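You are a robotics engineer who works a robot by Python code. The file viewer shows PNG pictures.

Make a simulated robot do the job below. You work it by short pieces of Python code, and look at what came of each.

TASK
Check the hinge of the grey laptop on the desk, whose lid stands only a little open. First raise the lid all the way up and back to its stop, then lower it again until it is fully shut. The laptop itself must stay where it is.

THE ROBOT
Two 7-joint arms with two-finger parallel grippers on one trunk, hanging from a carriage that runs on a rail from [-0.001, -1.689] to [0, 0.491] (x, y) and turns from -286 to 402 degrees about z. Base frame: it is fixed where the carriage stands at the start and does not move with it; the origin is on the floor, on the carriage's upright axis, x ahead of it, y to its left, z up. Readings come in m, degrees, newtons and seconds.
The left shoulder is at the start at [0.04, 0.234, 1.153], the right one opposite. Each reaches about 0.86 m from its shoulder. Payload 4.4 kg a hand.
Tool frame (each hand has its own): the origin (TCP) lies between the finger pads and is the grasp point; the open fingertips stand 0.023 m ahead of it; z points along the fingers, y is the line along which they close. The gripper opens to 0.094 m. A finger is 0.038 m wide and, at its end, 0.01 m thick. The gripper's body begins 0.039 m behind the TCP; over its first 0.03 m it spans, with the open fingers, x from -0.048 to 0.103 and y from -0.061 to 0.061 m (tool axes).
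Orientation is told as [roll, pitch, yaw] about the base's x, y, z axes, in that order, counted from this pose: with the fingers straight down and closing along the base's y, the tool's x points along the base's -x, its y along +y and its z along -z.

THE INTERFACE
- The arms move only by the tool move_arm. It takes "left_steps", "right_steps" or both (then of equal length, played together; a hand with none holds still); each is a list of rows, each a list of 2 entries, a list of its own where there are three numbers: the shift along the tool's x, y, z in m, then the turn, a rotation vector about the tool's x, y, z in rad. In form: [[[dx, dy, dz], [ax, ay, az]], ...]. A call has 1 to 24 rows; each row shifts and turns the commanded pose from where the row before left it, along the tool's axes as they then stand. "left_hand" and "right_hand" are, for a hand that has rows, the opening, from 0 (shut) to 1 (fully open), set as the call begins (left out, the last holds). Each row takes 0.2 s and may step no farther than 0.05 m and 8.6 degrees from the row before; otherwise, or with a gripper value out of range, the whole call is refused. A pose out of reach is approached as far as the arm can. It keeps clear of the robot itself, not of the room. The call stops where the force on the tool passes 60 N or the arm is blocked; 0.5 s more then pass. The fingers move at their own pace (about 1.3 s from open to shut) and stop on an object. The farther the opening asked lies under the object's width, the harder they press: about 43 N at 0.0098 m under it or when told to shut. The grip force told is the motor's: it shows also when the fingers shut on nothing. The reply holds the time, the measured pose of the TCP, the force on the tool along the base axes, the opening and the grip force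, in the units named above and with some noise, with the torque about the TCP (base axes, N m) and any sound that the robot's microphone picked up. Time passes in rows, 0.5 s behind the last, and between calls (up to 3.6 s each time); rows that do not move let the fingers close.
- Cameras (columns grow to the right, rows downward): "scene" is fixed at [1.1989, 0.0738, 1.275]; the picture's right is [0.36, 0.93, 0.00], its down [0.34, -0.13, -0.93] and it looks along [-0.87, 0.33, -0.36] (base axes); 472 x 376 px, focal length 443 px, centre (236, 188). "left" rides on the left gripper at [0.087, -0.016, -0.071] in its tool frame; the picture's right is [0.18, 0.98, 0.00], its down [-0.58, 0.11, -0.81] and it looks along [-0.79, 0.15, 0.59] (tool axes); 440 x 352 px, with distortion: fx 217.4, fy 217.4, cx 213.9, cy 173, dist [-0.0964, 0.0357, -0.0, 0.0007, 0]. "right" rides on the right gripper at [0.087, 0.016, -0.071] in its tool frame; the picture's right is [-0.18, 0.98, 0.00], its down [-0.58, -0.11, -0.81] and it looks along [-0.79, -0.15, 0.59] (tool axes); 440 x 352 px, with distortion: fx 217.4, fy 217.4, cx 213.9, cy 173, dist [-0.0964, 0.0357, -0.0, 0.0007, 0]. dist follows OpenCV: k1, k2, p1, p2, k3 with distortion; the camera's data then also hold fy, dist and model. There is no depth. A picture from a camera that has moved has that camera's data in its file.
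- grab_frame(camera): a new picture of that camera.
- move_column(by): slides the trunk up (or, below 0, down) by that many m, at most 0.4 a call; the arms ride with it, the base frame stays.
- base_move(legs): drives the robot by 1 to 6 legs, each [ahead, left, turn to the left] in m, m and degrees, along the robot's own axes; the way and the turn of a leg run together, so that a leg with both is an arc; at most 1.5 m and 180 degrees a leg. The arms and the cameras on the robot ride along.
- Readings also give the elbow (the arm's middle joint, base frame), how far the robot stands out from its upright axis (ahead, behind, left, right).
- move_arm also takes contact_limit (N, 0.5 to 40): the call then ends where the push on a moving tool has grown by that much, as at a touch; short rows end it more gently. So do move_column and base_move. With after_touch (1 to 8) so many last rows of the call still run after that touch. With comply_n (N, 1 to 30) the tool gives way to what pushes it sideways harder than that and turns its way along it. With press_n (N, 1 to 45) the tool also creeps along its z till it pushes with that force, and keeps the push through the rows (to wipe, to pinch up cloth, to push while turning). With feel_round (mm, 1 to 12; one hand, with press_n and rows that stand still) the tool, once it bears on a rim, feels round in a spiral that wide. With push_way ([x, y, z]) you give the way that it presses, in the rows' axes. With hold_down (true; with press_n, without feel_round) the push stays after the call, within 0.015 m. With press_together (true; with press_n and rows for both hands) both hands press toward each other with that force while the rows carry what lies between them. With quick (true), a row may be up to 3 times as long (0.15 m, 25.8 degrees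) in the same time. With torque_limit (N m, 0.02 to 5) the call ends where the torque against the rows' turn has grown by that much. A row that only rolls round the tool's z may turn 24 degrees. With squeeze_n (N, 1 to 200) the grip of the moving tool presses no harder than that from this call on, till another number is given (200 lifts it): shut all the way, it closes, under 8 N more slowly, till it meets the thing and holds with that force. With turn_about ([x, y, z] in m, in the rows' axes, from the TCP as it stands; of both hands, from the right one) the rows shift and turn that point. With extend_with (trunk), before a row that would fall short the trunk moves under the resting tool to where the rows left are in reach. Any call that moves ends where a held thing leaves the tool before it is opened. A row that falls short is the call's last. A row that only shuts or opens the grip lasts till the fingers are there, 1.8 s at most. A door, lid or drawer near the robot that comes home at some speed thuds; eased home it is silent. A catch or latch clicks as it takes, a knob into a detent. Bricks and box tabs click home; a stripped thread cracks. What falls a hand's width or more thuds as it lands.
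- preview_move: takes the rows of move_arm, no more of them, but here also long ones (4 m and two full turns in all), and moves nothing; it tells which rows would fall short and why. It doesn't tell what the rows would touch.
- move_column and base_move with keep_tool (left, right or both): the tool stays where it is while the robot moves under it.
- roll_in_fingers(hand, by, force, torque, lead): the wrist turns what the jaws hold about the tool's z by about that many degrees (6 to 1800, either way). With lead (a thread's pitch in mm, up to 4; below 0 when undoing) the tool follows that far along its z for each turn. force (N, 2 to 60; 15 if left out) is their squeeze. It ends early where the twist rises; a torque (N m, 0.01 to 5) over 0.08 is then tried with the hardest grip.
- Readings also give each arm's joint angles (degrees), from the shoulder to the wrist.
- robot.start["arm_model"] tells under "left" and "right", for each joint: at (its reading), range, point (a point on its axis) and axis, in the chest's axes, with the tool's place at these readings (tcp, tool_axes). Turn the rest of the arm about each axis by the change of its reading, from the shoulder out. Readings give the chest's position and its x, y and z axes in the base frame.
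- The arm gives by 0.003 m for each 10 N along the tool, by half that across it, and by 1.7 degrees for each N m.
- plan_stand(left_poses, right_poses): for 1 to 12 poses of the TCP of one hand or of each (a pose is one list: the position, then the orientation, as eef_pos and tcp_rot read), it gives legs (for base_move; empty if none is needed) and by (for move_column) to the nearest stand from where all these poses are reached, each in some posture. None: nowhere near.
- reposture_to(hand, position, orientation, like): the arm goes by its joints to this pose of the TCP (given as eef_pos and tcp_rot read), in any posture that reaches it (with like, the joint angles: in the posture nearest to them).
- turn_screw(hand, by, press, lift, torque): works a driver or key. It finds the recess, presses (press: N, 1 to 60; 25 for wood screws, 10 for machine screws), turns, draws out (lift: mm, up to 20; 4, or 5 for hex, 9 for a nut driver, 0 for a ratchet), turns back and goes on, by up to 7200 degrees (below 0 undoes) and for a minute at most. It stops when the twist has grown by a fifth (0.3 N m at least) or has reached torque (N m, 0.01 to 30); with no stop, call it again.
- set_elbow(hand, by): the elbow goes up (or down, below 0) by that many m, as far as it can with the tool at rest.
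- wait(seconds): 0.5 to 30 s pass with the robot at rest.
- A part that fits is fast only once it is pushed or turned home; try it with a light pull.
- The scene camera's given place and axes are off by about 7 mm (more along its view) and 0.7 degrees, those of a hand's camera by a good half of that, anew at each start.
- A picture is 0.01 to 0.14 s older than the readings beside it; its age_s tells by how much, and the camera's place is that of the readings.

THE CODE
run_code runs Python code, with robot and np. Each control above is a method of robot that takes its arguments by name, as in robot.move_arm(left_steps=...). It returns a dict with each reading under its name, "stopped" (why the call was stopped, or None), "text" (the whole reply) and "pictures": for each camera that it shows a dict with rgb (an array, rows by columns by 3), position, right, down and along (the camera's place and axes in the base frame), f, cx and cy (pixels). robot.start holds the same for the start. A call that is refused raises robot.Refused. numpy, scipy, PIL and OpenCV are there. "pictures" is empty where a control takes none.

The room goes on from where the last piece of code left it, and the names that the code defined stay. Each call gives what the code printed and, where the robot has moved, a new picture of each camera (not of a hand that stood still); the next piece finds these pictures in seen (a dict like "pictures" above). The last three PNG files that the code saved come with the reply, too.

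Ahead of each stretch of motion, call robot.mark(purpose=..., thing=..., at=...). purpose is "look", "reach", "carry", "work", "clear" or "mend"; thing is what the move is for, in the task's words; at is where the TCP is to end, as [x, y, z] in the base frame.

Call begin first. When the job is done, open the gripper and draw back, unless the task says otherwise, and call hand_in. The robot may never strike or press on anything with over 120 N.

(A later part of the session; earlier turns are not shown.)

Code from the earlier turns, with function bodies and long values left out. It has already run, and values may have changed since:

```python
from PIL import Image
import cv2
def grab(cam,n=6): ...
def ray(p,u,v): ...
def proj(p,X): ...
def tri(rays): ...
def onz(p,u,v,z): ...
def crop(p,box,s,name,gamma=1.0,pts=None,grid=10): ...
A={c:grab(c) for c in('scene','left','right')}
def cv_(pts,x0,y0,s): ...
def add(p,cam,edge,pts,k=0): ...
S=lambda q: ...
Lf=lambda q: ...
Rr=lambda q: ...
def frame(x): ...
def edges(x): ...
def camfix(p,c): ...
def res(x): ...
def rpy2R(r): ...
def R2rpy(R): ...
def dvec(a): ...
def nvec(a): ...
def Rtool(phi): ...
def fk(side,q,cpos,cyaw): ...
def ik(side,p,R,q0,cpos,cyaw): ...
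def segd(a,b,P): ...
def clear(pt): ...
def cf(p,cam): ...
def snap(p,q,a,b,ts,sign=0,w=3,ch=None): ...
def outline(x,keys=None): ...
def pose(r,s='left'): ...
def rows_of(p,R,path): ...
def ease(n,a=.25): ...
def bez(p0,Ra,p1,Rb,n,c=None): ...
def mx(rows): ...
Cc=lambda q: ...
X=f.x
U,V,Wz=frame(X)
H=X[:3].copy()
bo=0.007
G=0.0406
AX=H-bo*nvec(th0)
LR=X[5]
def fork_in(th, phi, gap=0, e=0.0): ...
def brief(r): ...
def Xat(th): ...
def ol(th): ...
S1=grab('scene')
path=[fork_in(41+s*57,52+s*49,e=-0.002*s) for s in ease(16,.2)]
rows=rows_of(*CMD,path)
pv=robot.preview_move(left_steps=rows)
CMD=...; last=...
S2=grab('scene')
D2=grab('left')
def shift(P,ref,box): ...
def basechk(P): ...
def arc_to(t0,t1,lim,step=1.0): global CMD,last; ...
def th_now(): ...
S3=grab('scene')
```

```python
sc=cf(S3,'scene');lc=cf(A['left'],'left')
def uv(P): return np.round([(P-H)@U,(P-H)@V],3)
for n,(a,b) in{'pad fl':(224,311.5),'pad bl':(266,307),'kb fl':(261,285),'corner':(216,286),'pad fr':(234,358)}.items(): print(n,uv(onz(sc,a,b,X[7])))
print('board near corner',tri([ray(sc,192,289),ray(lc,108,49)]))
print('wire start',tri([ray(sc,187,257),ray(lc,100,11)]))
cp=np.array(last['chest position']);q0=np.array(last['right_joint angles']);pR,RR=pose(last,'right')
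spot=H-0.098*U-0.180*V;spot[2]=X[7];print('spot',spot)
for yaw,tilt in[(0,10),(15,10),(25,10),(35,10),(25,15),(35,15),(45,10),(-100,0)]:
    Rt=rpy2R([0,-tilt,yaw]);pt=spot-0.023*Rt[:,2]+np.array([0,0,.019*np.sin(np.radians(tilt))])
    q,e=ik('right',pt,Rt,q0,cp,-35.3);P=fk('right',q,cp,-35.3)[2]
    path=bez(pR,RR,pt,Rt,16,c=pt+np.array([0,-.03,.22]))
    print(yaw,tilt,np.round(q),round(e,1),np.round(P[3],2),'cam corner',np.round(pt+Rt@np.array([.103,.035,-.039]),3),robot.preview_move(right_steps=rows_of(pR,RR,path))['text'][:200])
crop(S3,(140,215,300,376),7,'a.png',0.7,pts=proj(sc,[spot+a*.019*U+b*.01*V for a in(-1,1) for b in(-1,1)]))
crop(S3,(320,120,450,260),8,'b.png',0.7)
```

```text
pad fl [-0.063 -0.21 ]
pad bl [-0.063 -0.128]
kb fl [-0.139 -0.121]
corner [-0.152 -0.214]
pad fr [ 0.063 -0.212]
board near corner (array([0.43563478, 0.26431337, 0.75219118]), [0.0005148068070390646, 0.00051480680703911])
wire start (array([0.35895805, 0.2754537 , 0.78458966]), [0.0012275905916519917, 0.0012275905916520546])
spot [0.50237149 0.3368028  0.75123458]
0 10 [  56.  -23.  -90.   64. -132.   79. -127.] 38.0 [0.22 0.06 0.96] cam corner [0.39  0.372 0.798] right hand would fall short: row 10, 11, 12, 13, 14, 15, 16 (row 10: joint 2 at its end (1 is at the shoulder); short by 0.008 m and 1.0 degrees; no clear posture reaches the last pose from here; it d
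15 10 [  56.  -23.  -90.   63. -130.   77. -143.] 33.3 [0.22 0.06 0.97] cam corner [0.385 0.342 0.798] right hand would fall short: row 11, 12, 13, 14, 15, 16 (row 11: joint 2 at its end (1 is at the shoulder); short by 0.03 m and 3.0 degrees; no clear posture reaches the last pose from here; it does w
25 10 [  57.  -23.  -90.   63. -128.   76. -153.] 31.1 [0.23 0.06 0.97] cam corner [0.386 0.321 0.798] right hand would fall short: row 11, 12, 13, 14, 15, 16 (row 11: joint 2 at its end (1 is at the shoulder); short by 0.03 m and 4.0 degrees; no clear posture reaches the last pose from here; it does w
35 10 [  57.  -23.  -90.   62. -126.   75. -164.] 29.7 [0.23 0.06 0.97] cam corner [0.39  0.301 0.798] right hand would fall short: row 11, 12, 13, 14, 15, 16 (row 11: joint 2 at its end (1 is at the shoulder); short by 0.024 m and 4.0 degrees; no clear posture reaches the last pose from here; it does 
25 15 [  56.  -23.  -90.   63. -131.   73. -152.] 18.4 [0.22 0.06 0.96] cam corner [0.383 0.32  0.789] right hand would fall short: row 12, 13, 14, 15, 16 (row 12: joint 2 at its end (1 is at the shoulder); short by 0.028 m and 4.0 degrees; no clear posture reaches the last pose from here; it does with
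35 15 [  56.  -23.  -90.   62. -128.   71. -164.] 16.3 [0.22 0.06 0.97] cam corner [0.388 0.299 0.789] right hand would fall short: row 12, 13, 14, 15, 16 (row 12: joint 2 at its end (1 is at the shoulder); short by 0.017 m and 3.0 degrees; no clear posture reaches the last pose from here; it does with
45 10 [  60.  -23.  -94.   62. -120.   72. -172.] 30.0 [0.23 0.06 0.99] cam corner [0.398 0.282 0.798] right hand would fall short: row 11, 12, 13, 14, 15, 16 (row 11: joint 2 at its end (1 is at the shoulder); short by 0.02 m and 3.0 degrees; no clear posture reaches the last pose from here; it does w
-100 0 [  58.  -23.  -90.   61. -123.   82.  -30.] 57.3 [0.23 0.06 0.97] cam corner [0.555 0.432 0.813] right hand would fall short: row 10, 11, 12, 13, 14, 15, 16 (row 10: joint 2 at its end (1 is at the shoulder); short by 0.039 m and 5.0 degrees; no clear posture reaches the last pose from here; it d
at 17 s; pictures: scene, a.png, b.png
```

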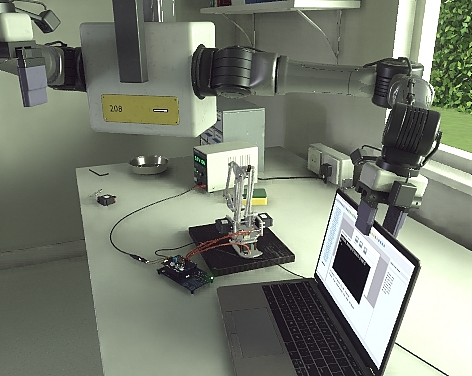

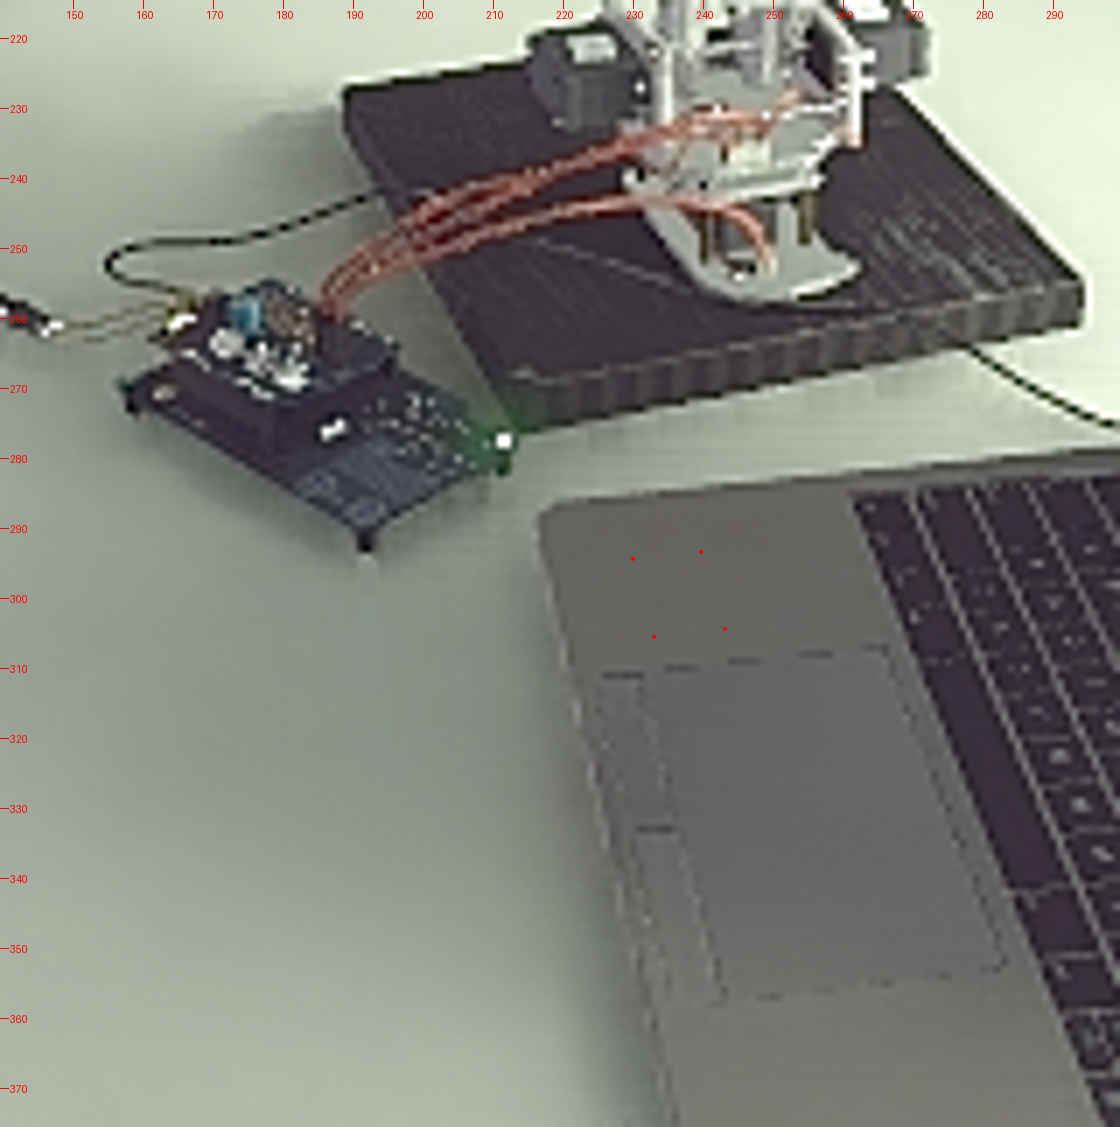

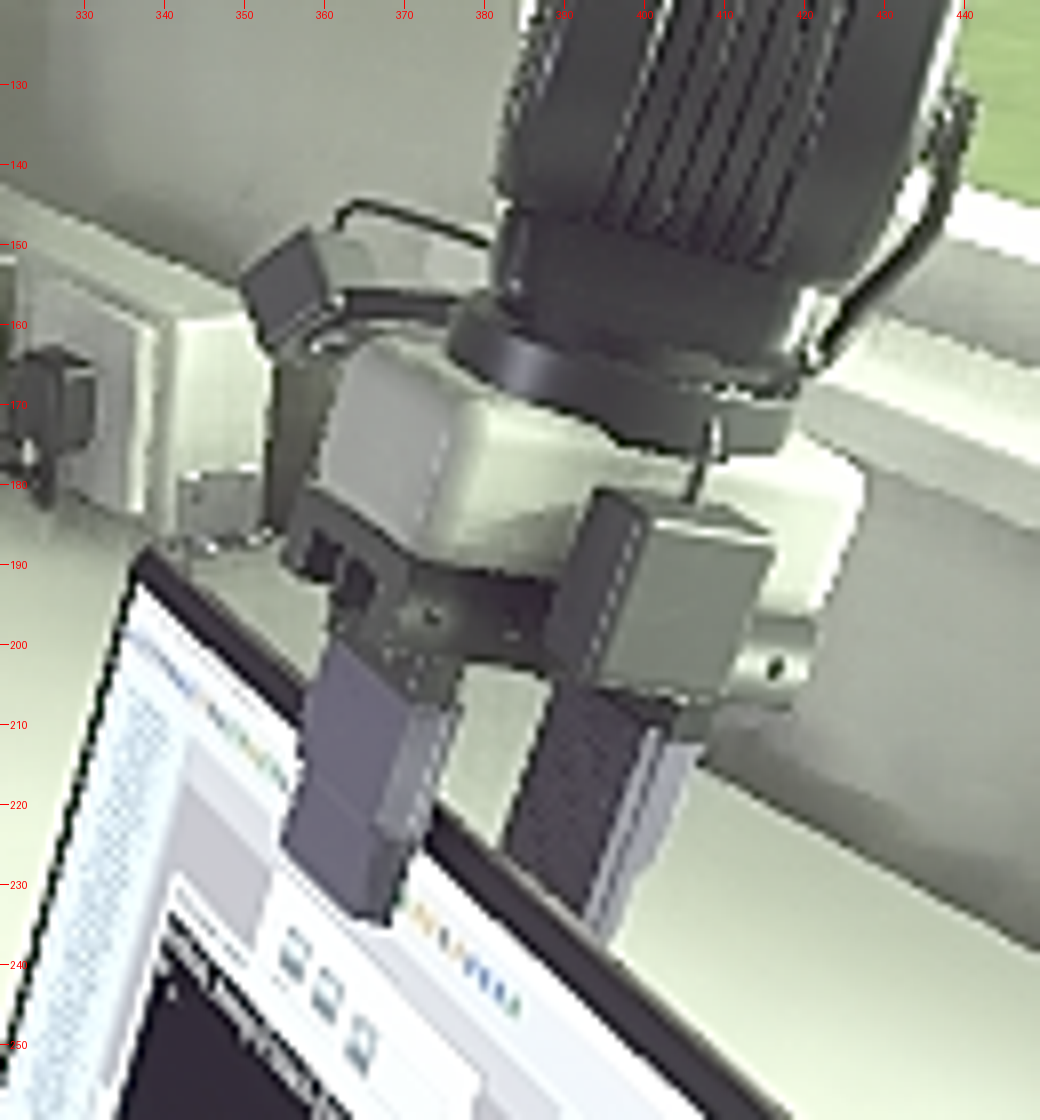

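```python
def moved(P):
    b=basechk(P);print('base',b);return any(x is None or np.abs(x[0]).max()>0.25 for x in b)
t=99.;LOG=[]
for t1,lim in[(111,3.3),(116.5,2.2),(121.5,2.2),(126.5,2.2),(131.5,2.2),(136.5,2.2)]:
    arc_to(t,t1,lim,step=1.25);t=t1;Sx=grab('scene');LOG.append((t1,Sx,last));print('angle',round(th_now(),1))
    if moved(Sx) or last['stopped']: break
crop(Sx,(200,140,472,376),5,'a.png',0.7,pts=proj(cf(Sx,'scene'),ol(th_now())))
```

```text
{'stopped': None, 'time_s': 19.5, 'left_eef_pos': [0.6502, 0.5848, 0.9315], 'left_tcp_rot': [-25.0, 0.2, -11.2], 'left_ft_force': [-0.7, -1.4, 1.2], 'left_wrist_torque': [0.0, -0.05, -0.04], 'left_gripper_width': 0.0408, 'left_joint angles': [111.2, 98.5, -119.4, 91.0, 111.4, -75.2, 12.6], 'left_elbow': [0.368, 0.7783, 1.1285]}
[]
angle 111.2
base [(array([ 0.27, -0.13]), 0.988), (array([-0.03, -0.  ]), 0.993)]
at 19 s; pictures: scene, left, a.png
```

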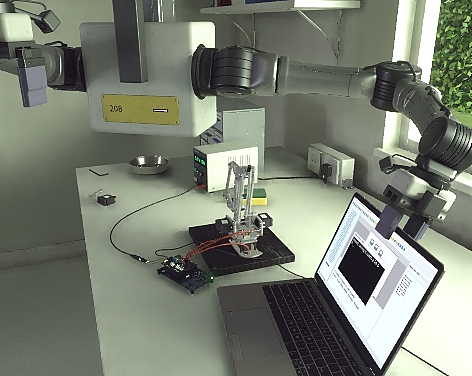

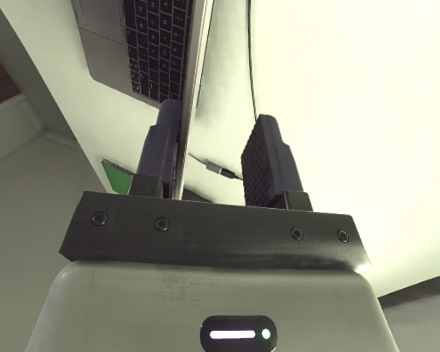

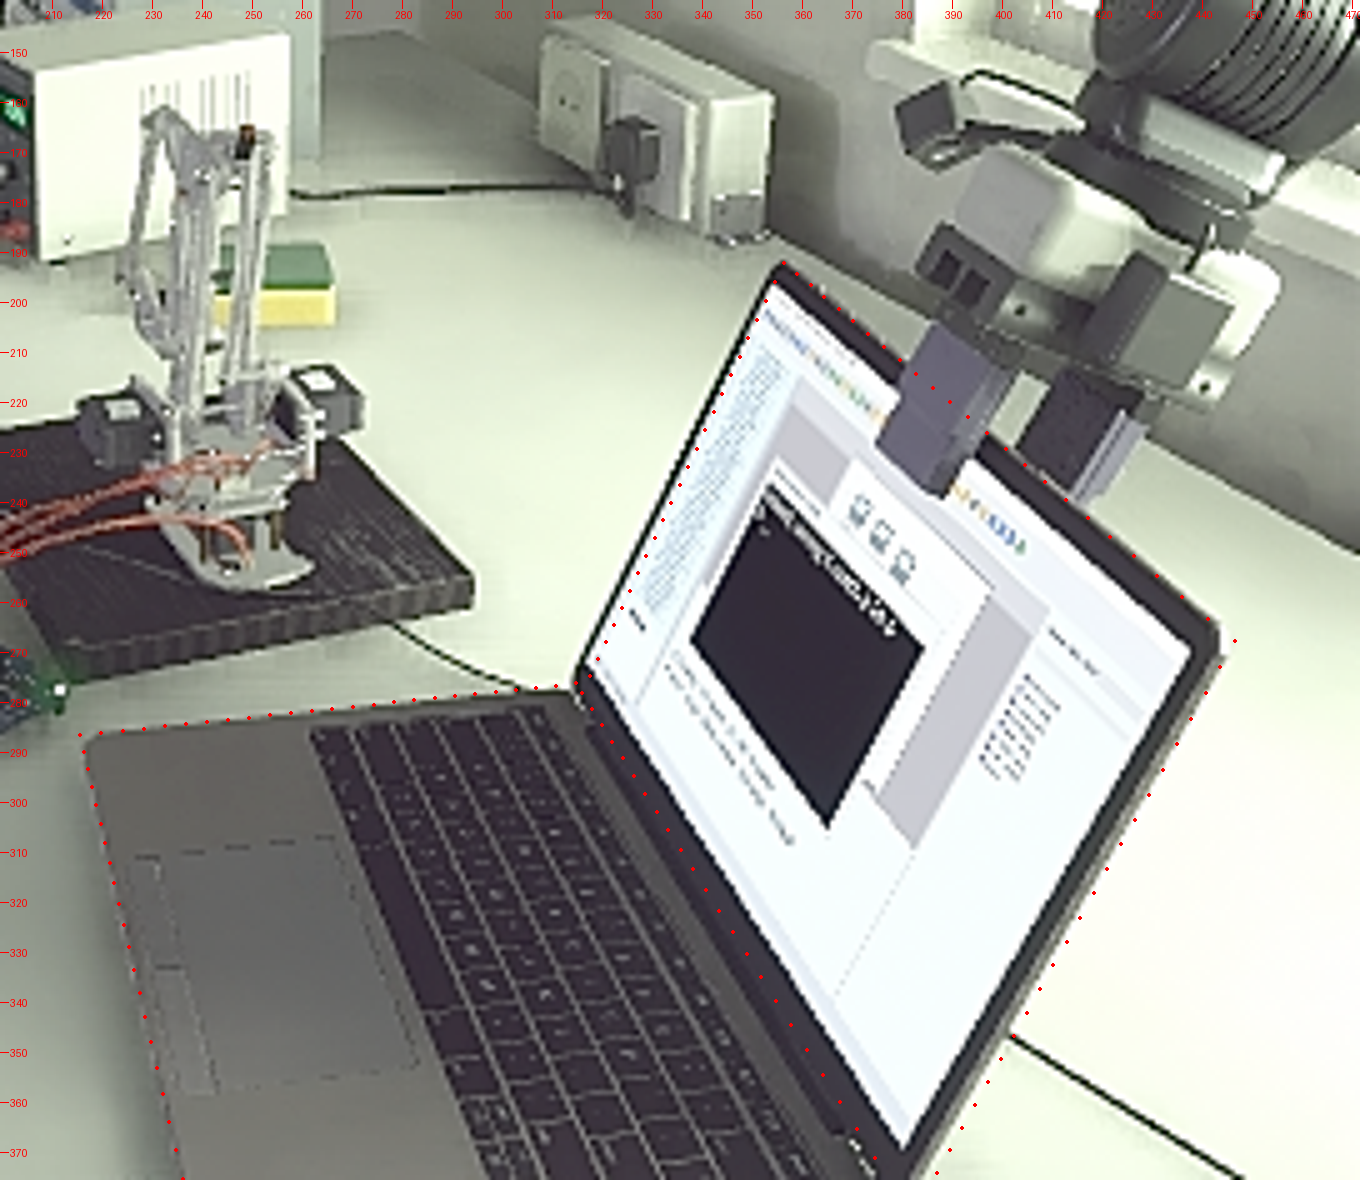

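```python
def moved(P):
    b=basechk(P);print('base',b);return any(x is None for x in b) or np.abs(b[0][0]).max()>0.7 or np.abs(b[1][0]).max()>0.25
for t1,lim in[(116.5,2.0),(121.5,2.0),(126.5,2.0),(131.5,2.0),(136.5,2.0)]:
    arc_to(t,t1,lim,step=1.25);t=t1;Sx=grab('scene');LOG.append((t1,Sx,last));print('angle',round(th_now(),1))
    if moved(Sx) or last['stopped']: break
crop(Sx,(200,140,472,376),5,'a.png',0.7,pts=proj(cf(Sx,'scene'),ol(th_now())))
```

```text
{'stopped': None, 'time_s': 21.0, 'left_eef_pos': [0.6537, 0.6006, 0.9217], 'left_tcp_rot': [-30.5, -0.1, -11.2], 'left_ft_force': [0.1, -1.9, -0.4], 'left_wrist_torque': [0.0, 0.0, 0.05], 'left_gripper_width': 0.041, 'left_joint angles': [110.9, 98.9, -121.5, 86.0, 118.5, -74.1, 4.9], 'left_elbow': [0.3658, 0.7792, 1.1254]}
[]
angle 116.4
base [(array([ 0.4 , -0.26]), 0.97), (array([-0.05,  0.03]), 0.991)]
{'stopped': None, 'time_s': 22.3, 'left_eef_pos': [0.6577, 0.6161, 0.9123], 'left_tcp_rot': [-35.6, 0.0, -11.2], 'left_ft_force': [0.6, -2.2, 0.1], 'left_wrist_torque': [-0.04, 0.02, 0.03], 'left_gripper_width': 0.0412, 'left_joint angles': [110.6, 98.4, -124.6, 80.6, 126.3, -74.0, -2.8], 'left_elbow': [0.3709, 0.7791, 1.1252]}
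[]
angle 121.6
base [(array([ 0.17, -0.25]), 0.958), (array([-0.04, -0.01]), 0.989)]
{'stopped': None, 'time_s': 23.6, 'left_eef_pos': [0.6613, 0.6294, 0.9007], 'left_tcp_rot': [-40.7, -0.1, -11.1], 'left_ft_force': [0.1, -2.0, 0.1], 'left_wrist_torque': [0.0, -0.03, 0.04], 'left_gripper_width': 0.0408, 'left_joint angles': [105.3, 96.6, -125.3, 74.8, 136.5, -73.6, -11.6], 'left_elbow': [0.3765, 0.7731, 1.1318]}
[]
angle 126.5
base [(array([ 0.07, -0.32]), 0.92), (array([-0.05, -0.  ]), 0.987)]
{'stopped': None, 'time_s': 24.8, 'left_eef_pos': [0.6643, 0.6413, 0.8858], 'left_tcp_rot': [-45.6, -0.2, -11.2], 'left_ft_force': [-0.2, -0.5, 2.1], 'left_wrist_torque': [0.03, 0.0, 0.0], 'left_gripper_width': 0.0405, 'left_joint angles': [103.8, 94.2, -130.3, 68.6, 146.8, -74.8, -20.5], 'left_elbow': [0.388, 0.7668, 1.1311]}
[]
angle 131.8
base [(array([-0.39, -0.22]), 0.914), (array([-0.04,  0.02]), 0.985)]
{'stopped': "stopped in row 3 (left hand): the force on the tool changed by as much as was asked; the commanded pose now lies on the row's line, as far along as the tool got", 'time_s': 26.0, 'left_eef_pos': [0.6643, 0.6458, 0.8824], 'left_tcp_rot': [-47.6, 0.3, -11.4], 'left_ft_force': [-1.5, -0.2, 0.8], 'left_wrist_torque': [0.01, 0.02, 0.02], 'left_gripper_width': 0.0405, 'left_joint angles': [102.7, 92.8, -132.2, 66.0, 151.5, -76.0, -23.7], 'left_elbow': [0.3944, 0.7598, 1.1327]}
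["stopped in row 3 (left hand): the force on the tool changed by as much as was asked; the commanded pose now lies on the row's line, as far along as the tool got"]
angle 133.3
base [(array([-0.26, -0.33]), 0.91), (array([-0.05, -0.13]), 0.984)]
at 26 s; pictures: scene, left, a.png
```

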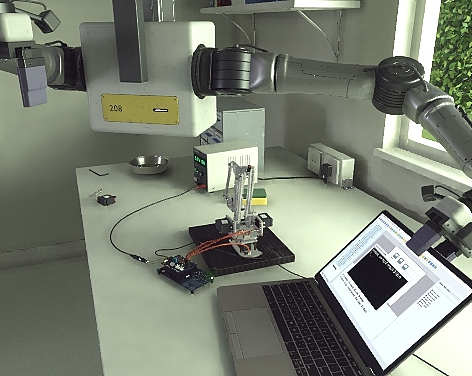

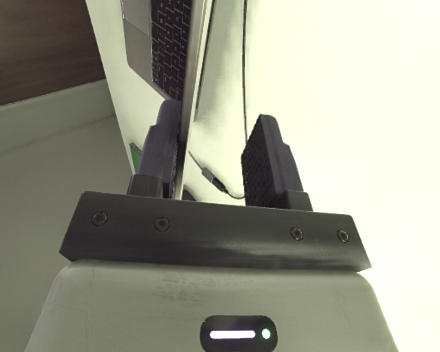

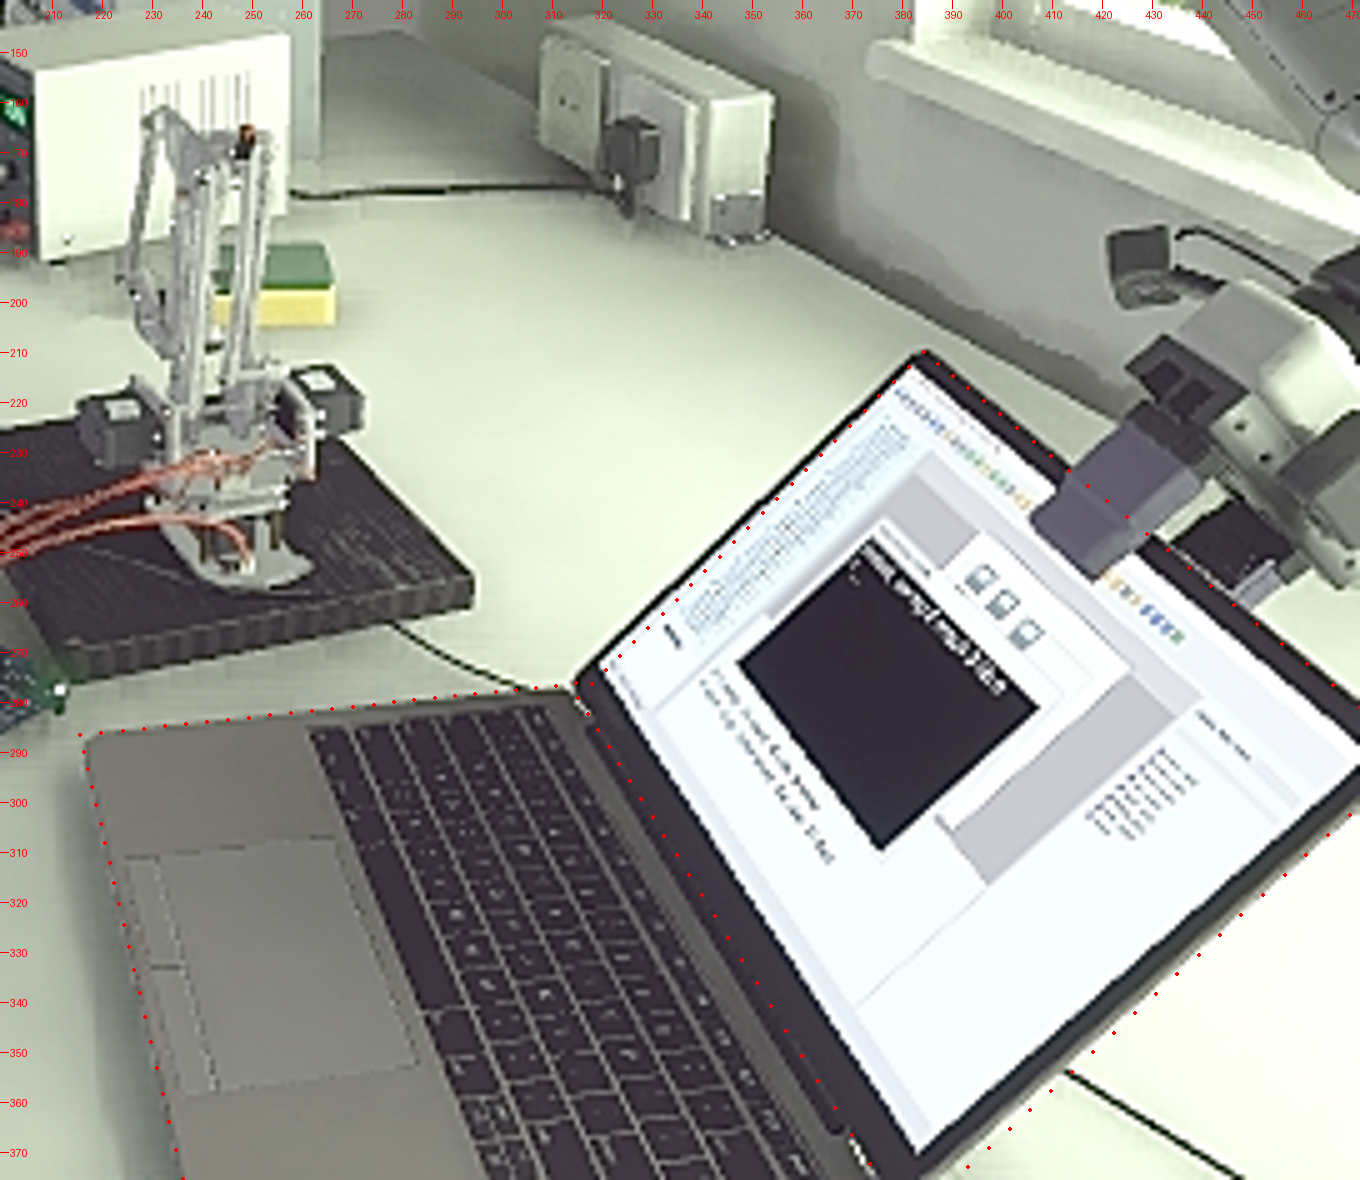

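```python
S5=grab('scene',16);D5=grab('left')
ref=LOG[-2][1]
for b in[(208,281,245,320),(222,305,262,362),(262,290,285,370),(290,290,312,370),(195,145,260,190),(160,250,205,295),(270,225,300,265)]:
    print(b,shift(S5,ref,b),shift(ref,LOG[-3][1],b))
ims=[LOG[-3][2]['pictures']['left']['rgb'],LOG[-2][2]['pictures']['left']['rgb'],D5['rgb']]
Image.fromarray(np.hstack([i[60:205,150:220] for i in ims])).resize((210*6,145*6),Image.BICUBIC).save('a.png')
```

```text
(208, 281, 245, 320) (array([ 0.01, -0.05]), 0.995) (array([-0.39,  0.1 ]), 0.991)
(222, 305, 262, 362) (array([-0.05, -0.13]), 0.973) (array([-0.26, -0.36]), 0.941)
(262, 290, 285, 370) (array([-0.08, -0.25]), 0.998) (array([-0.07, -0.05]), 0.996)
(290, 290, 312, 370) (array([ 0.  , -0.11]), 0.976) (array([-0.02, -0.03]), 0.983)
(195, 145, 260, 190) (array([ 0.01, -0.01]), 0.999) (array([-0.01, -0.03]), 0.998)
(160, 250, 205, 295) (array([-0.01,  0.01]), 0.997) (array([-0.03,  0.01]), 0.993)
(270, 225, 300, 265) (array([ 0.01, -0.03]), 0.999) (array([0.02, 0.01]), 0.999)
Traceback (most recent call last):
  File "code18", line 6, in <module>
    ims=[LOG[-3][2]['pictures']['left']['rgb'],LOG[-2][2]['pictures']['left']['rgb'],D5['rgb']]
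         ~~~~~~~~~~~~~~~~~~~~~~^^^^^^^^
KeyError: 'left'
at 26 s; pictures: none, as the robot has not moved
```

```python
t=th_now()
path=[fork_in(a,a+3,e=-0.002) for a in(t+.75,t+1.5)]
rows=rows_of(*fork_in(t,t+3,e=-0.002),path)
robot.mark(purpose="work",thing="lid of the grey laptop",at=path[-1][0].tolist())
last=robot.move_arm(left_steps=rows);brief(last);print(th_now())
S6=grab('scene',16);D6=grab('left')
for b in[(208,281,245,320),(262,290,285,370),(290,290,312,370),(350,255,410,310),(195,145,260,190)]:
    try: print(b,shift(S6,S5,b))
    except cv2.error: print(b,None)
crop(S6,(200,140,472,376),5,'a.png',0.7,pts=proj(cf(S6,'scene'),ol(th_now())))
```

```text
{'stopped': None, 'time_s': 26.7, 'left_eef_pos': [0.6647, 0.6478, 0.878], 'left_tcp_rot': [-49.9, 0.0, -11.1], 'left_ft_force': [0.2, -2.0, 2.5], 'left_wrist_torque': [0.07, 0.05, 0.02], 'left_gripper_width': 0.0412, 'left_joint angles': [101.4, 91.5, -134.1, 63.7, 156.6, -77.0, -27.3], 'left_elbow': [0.399, 0.757, 1.1344]}
[]
134.64999999999577
(208, 281, 245, 320) (array([-1.02, -0.83]), 0.918)
(262, 290, 285, 370) (array([ 0.18, -1.03]), 0.996)
(290, 290, 312, 370) (array([ 0.27, -0.75]), 0.93)
(350, 255, 410, 310) (array([0.86, 0.77]), 0.997)
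(195, 145, 260, 190) (array([-0.02, -0.02]), 0.999)
at 27 s; pictures: scene, left, a.png
```

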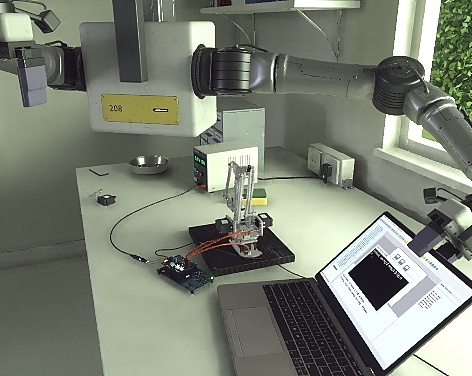

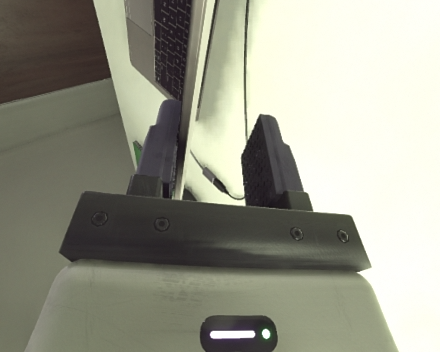

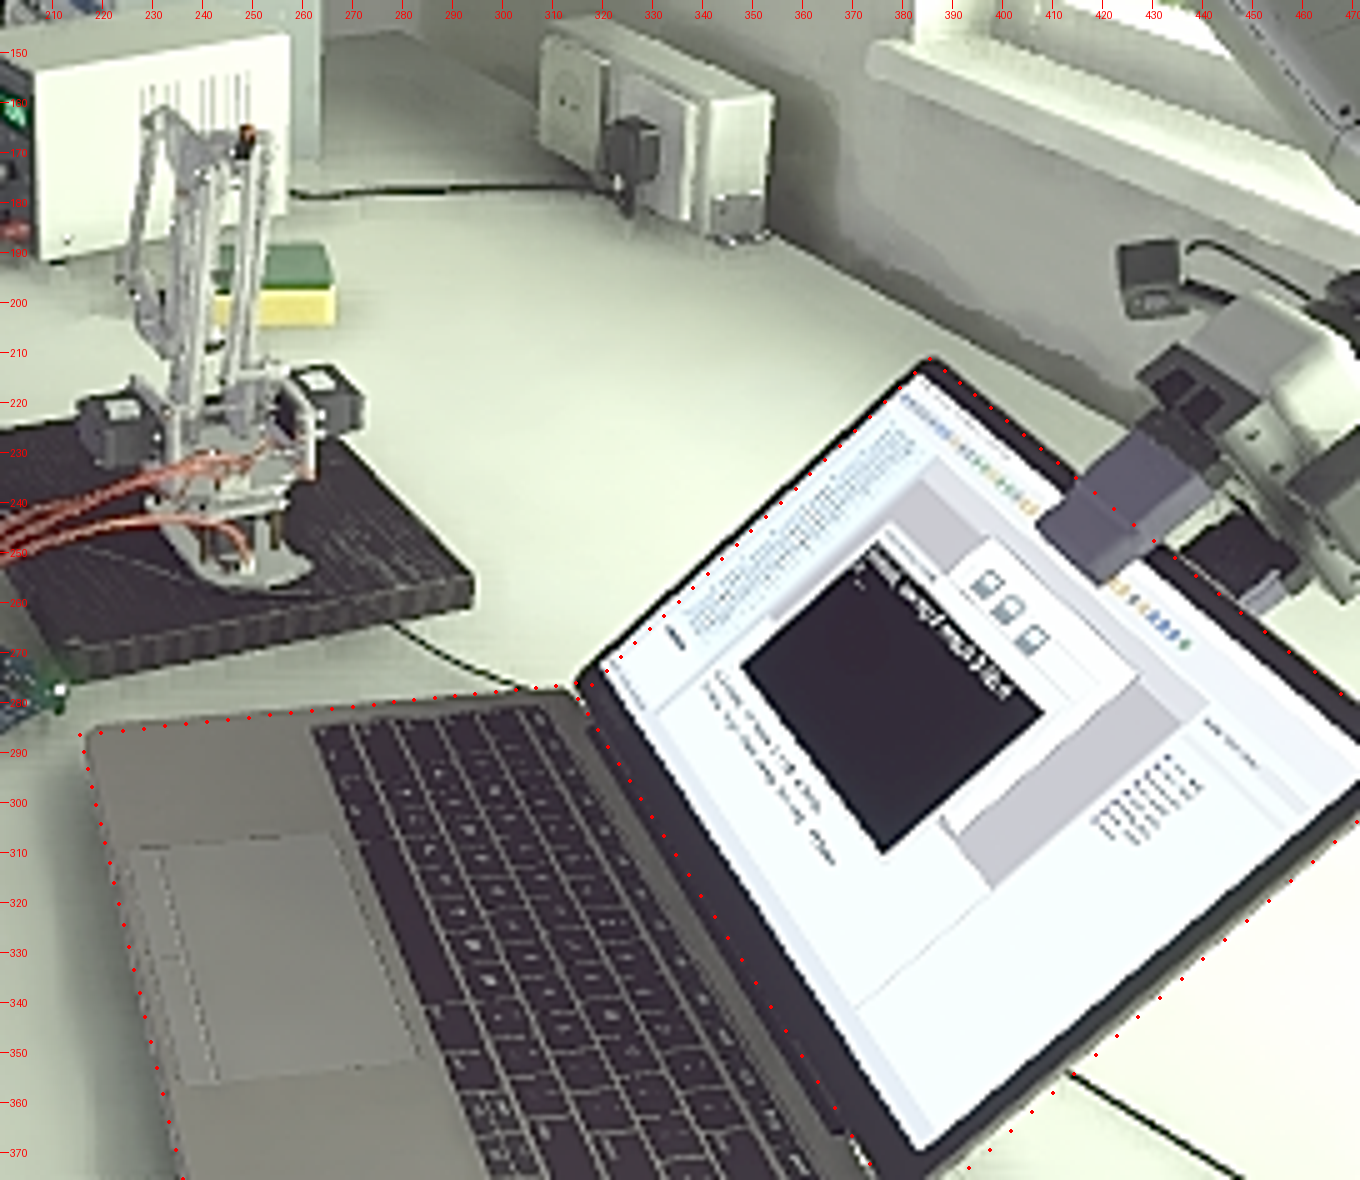

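```python
def fork_out(th,phi,c=0.021):
    O=AX+LR*dvec(th)+bo*nvec(th)
    T=O-c*dvec(min(th,phi))
    return T+0.023*dvec(phi)-G/2*nvec(phi),Rtool(phi)
p0,Ra=pose(last);ph0=90-last['left_tcp_rot'][0]
ts=np.arange(130,160,.05);tv=ts[np.argmin([np.linalg.norm(fork_out(a,ph0)[0]-p0) for a in ts])]
off=p0-fork_out(tv,ph0)[0];print(tv,off)
from scipy.interpolate import PchipInterpolator
phi_of=PchipInterpolator([-5,22,60,90,120,tv],[85,85,86,94,117,ph0])
n=24;vel=np.minimum(1,np.minimum((np.arange(n)+.7)/7,(n-np.arange(n)-.3)/4));ss=np.cumsum(vel)/vel.sum()
path=[]
for s in ss:
    a=tv+(20-tv)*s;p,R=fork_out(a,float(phi_of(a)));path.append((p+off*max(0,1-s/.3),R))
rows=rows_of(p0,Rtool(ph0),path);print(mx(rows),np.round(tv+(20-tv)*ss,1));pv=robot.preview_move(left_steps=rows);print(pv['text'])
if 'every row is in reach' in pv['text']:
    robot.mark(purpose="work",thing="lid of the grey laptop",at=path[-1][0].tolist())
    last=robot.move_arm(left_steps=rows);brief(last);CMD=path[-1];print(CMD[0])
S7=grab('scene');D7=grab('left')
crop(S7,(170,140,420,376),5,'a.png',0.7,pts=proj(cf(S7,'scene'),ol(20)))
crop(D7,(40,0,400,210),4,'b.png',1,pts=proj(cf(D7,'left'),ol(20)))
```

```text
144.80000000000337 [-0.00027757 -0.00152458 -0.00108845]
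(np.float64(0.02406651233813488), np.float64(5.868772193774119)) [144.1 142.5 140.  136.5 132.1 126.7 120.4 113.8 107.2 100.6  94.   87.4
  80.7  74.1  67.5  60.9  54.3  47.7  41.1  34.5  28.4  24.   21.2  20. ]
every row is in reach
{'stopped': None, 'time_s': 31.8, 'left_eef_pos': [0.5958, 0.3009, 0.8374], 'left_tcp_rot': [5.4, 0.0, -11.2], 'left_ft_force': [0.1, 0.6, -0.5], 'left_wrist_torque': [0.04, 0.03, -0.01], 'left_gripper_width': 0.0406, 'left_joint angles': [85.3, 58.0, -109.2, 103.5, 79.8, -73.2, 72.2], 'left_elbow': [0.5235, 0.5786, 1.123]}
[]
[0.59483169 0.29944383 0.83992906]
at 32 s; pictures: scene, left, a.png, b.png
```

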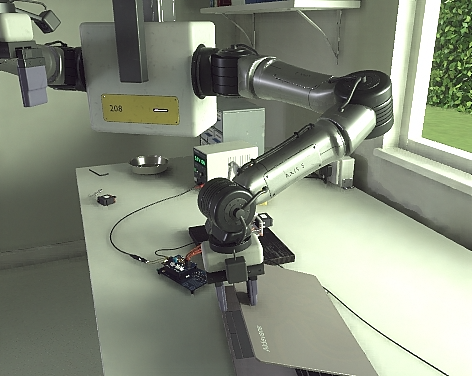

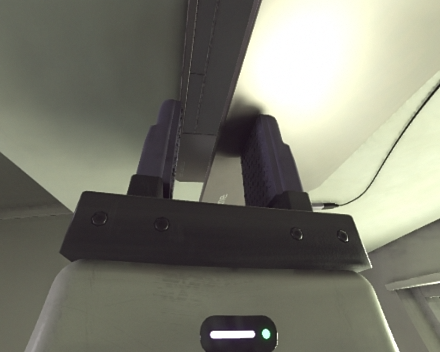

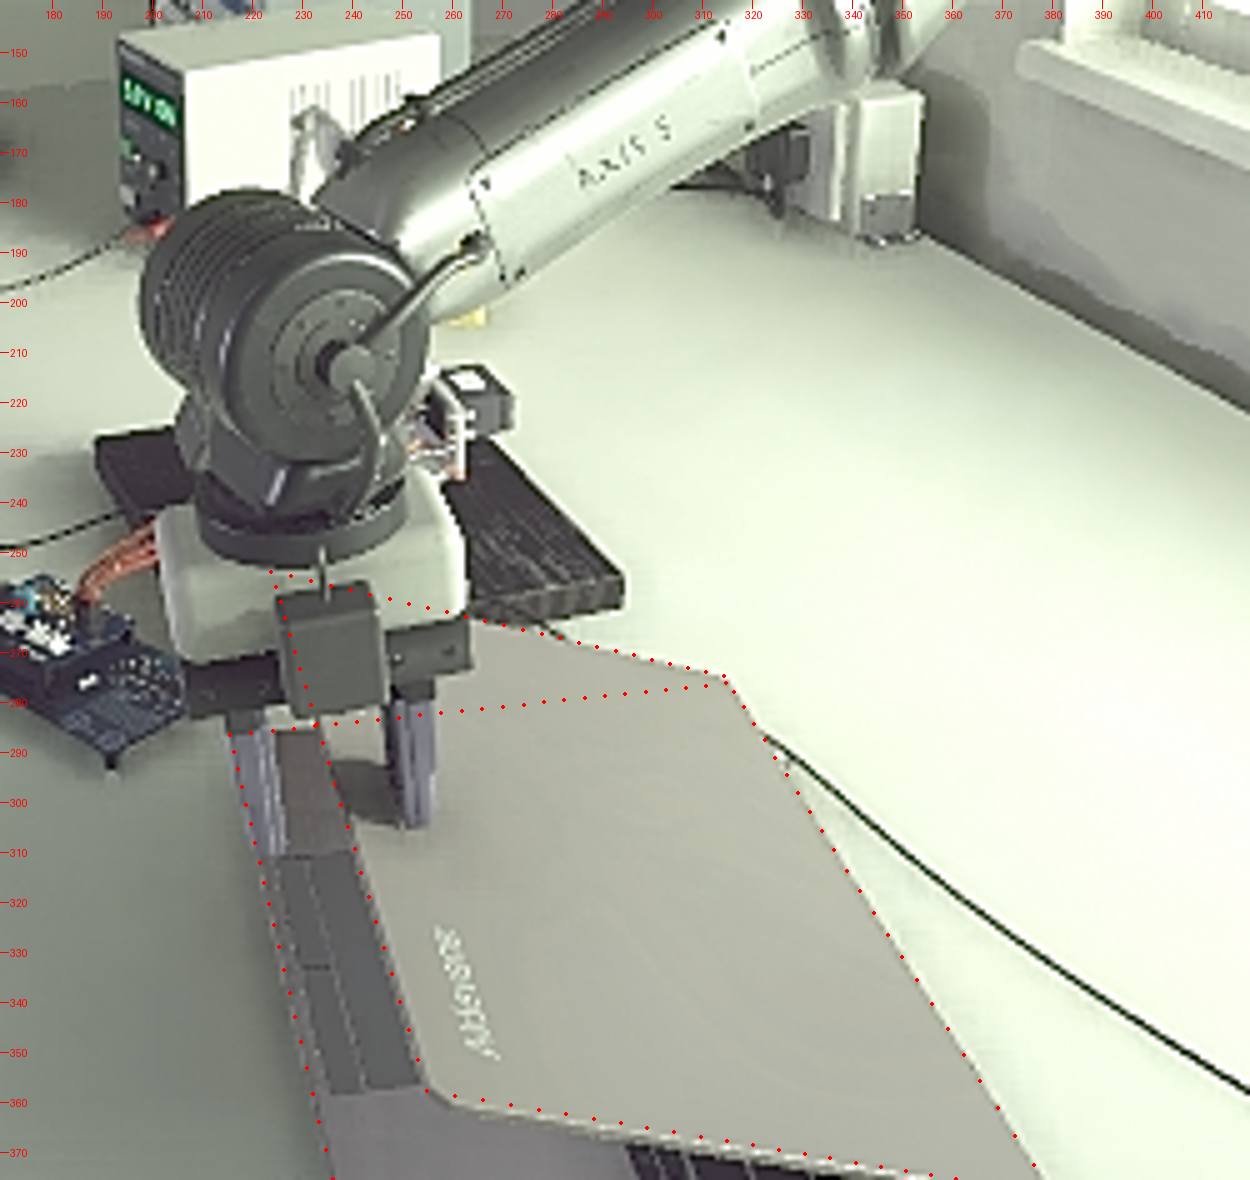

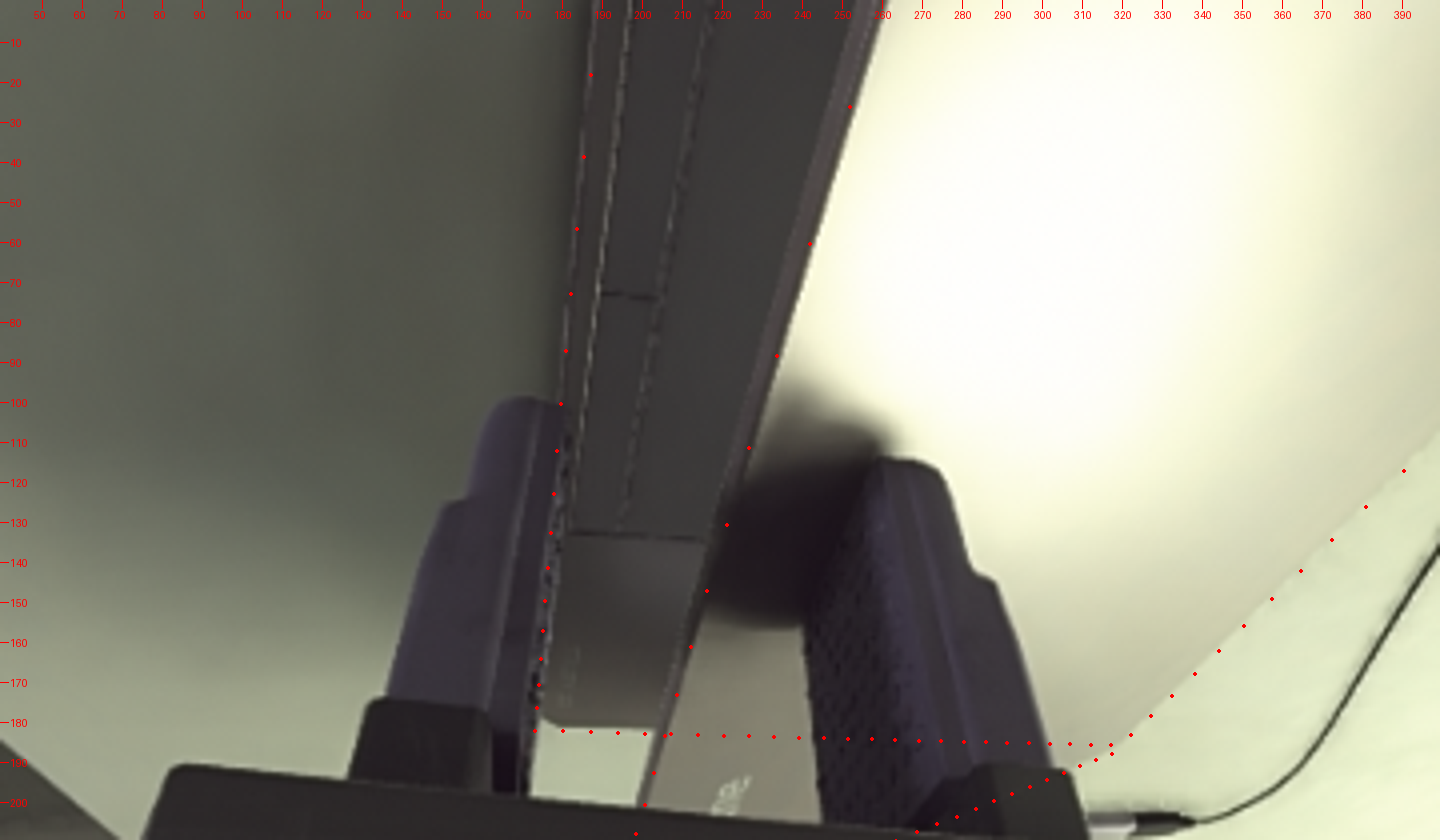

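```python
angs=np.r_[np.linspace(20,2.6,13)[1:],np.linspace(2.6,-2.8,10)[1:]]
path=[fork_out(a,85) for a in angs];rows=rows_of(*CMD,path);print(mx(rows));pv=robot.preview_move(left_steps=rows);print(pv['text'])
if 'every row is in reach' in pv['text']:
    robot.mark(purpose="work",thing="lid of the grey laptop",at=fork_out(0,85)[0].tolist())
    last=robot.move_arm(left_steps=rows,contact_limit=6);print(last['text'],fork_out(0,85)[0])
S8=grab('scene');D8=grab('left')
crop(S8,(180,250,400,376),6,'a.png',0.7,pts=proj(cf(S8,'scene'),ol(0))[::3])
crop(D8,(100,0,400,215),4,'b.png',0.7)
```

```text
(np.float64(0.004718836599289569), np.float64(0.0))
every row is in reach
time_s: 36.0
left_eef_pos: [0.5929, 0.2884, 0.7773]
left_tcp_rot: [5.3, -0.1, -11.3]
left_ft_force: [-0.8, -1.0, 0.6]
left_wrist_torque: [-0.01, 0.02, 0.03]
left_gripper_width: 0.0405
left_finger_force: 0.0
left_joint angles: [78.4, 53.5, -109.5, 97.9, 76.3, -67.8, 73.3]
left_elbow: [0.526, 0.5545, 1.0924]
right_eef_pos: [0.5131, -0.009, 1.1879]
right_tcp_rot: [0.0, 0.2, -35.3]
right_ft_force: [-0.3, 0.8, 0.3]
right_wrist_torque: [0.02, 0.01, 0.05]
right_gripper_width: 0.0938
right_finger_force: 0.2
right_joint angles: [101.9, -1.8, -73.4, 54.0, -89.6, 110.0, -122.3]
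right_elbow: [0.2199, -0.0962, 1.2385]
left joints allow a turn about the tool's z of: [240.0, -100.0]
trunk travel left (down, up): [-0.29, 0.48]
robot x, y, heading: [-0.0011, 0.2918, -35.0]
stands out: [0.647, 0.094, 0.597, 0.295]
chest position: [0.0011, 0.2929, 1.1538]
chest axes: [[0.8158, -0.5783, 0.0], [0.5783, 0.8158, 0.0], [0.0, 0.0, 1.0]]
stopped in row 18 (left hand): the force on the tool changed by as much as was asked; the commanded pose now lies on the row's line, as far along as the tool got [0.59215209 0.28607827 0.77662081]
at 36 s; pictures: scene, left, a.png, b.png
```

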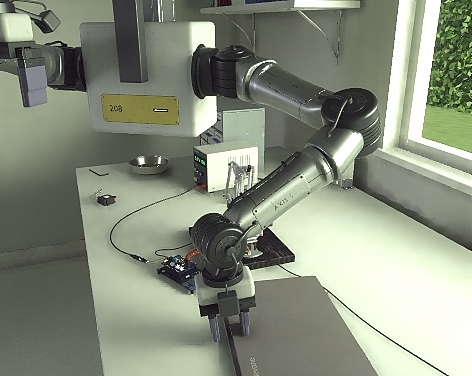

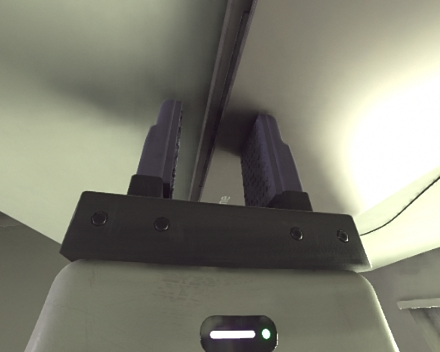

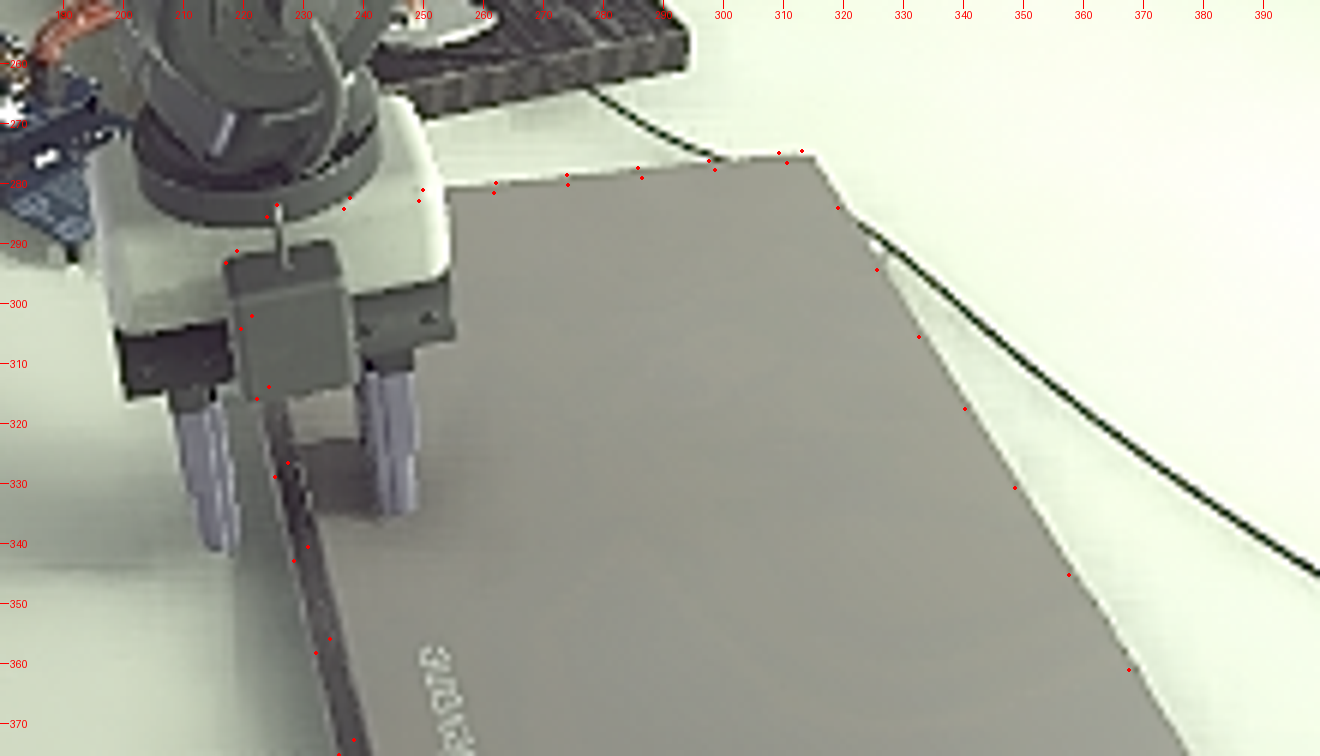

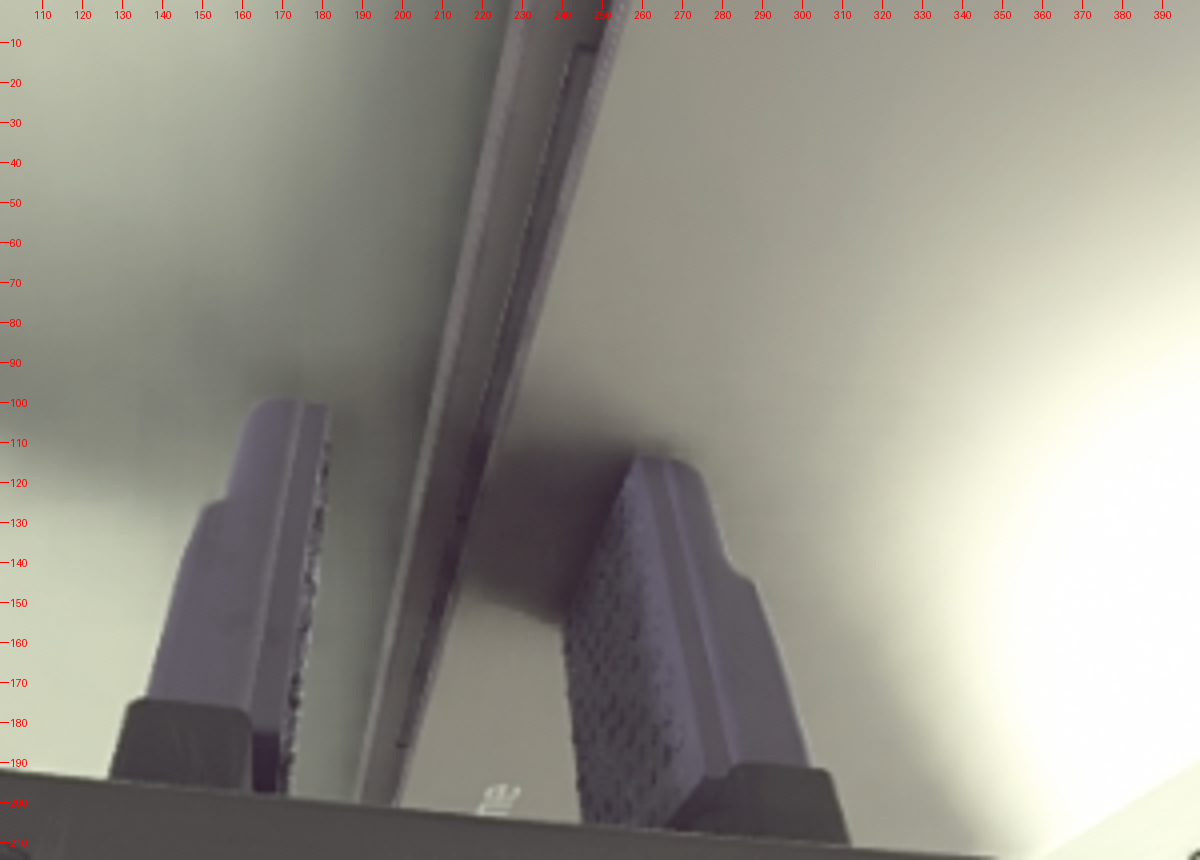

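```python
p0,Ra=pose(last);p1=p0+np.array([-.02,-.05,.19])
path=bez(p0,Ra,p1,Ra,8,c=p0+np.array([0,0,.1]));rows=rows_of(p0,Ra,path);print(mx(rows));pv=robot.preview_move(left_steps=rows);print(pv['text'])
if 'every row is in reach' in pv['text']:
    robot.mark(purpose="clear",thing="lid of the grey laptop",at=p1.tolist())
    last=robot.move_arm(left_steps=rows,left_hand=1.0);brief(last)
S9=grab('scene');D9=grab('left')
crop(S9,(140,140,400,376),5,'a.png',0.8,pts=proj(cf(S9,'scene'),ol(0))[::2])
crop(D9,(140,0,440,200),4,'b.png',1,pts=proj(cf(D9,'left'),ol(0)))
for b in[(195,145,260,190),(160,250,205,295),(270,225,300,250),(208,281,217,300)]:
    try: print(b,shift(S9,A['scene'],b))
    except cv2.error: print(b,None)
print('lid vs pressed',shift(S9,S8,(232,352,265,374)),shift(S9,S8,(258,272,322,286)))
```

```text
(np.float64(0.03364438206364386), np.float64(2.0648899325685744e-15))
every row is in reach
{'stopped': None, 'time_s': 37.9, 'left_eef_pos': [0.5725, 0.2375, 0.9667], 'left_tcp_rot': [5.4, 0.2, -11.1], 'left_ft_force': [-0.9, 0.9, -0.7], 'left_wrist_torque': [0.03, -0.02, -0.02], 'left_gripper_width': 0.094, 'left_joint angles': [94.8, 52.9, -100.5, 107.0, 89.9, -88.1, 78.0], 'left_elbow': [0.5326, 0.5449, 1.1698]}
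[]
(195, 145, 260, 190) (array([ 0.19, -0.32]), 0.811)
(160, 250, 205, 295) (array([-0.06, -0.26]), 0.845)
(270, 225, 300, 250) (array([0.2 , 0.14]), 0.999)
(208, 281, 217, 300) (array([-0.6, -1.5]), 0.849)
lid vs pressed (array([-0.03, -0.05]), 0.998) (array([-0.13,  0.03]), 0.998)
at 38 s; pictures: scene, left, a.png, b.png
```

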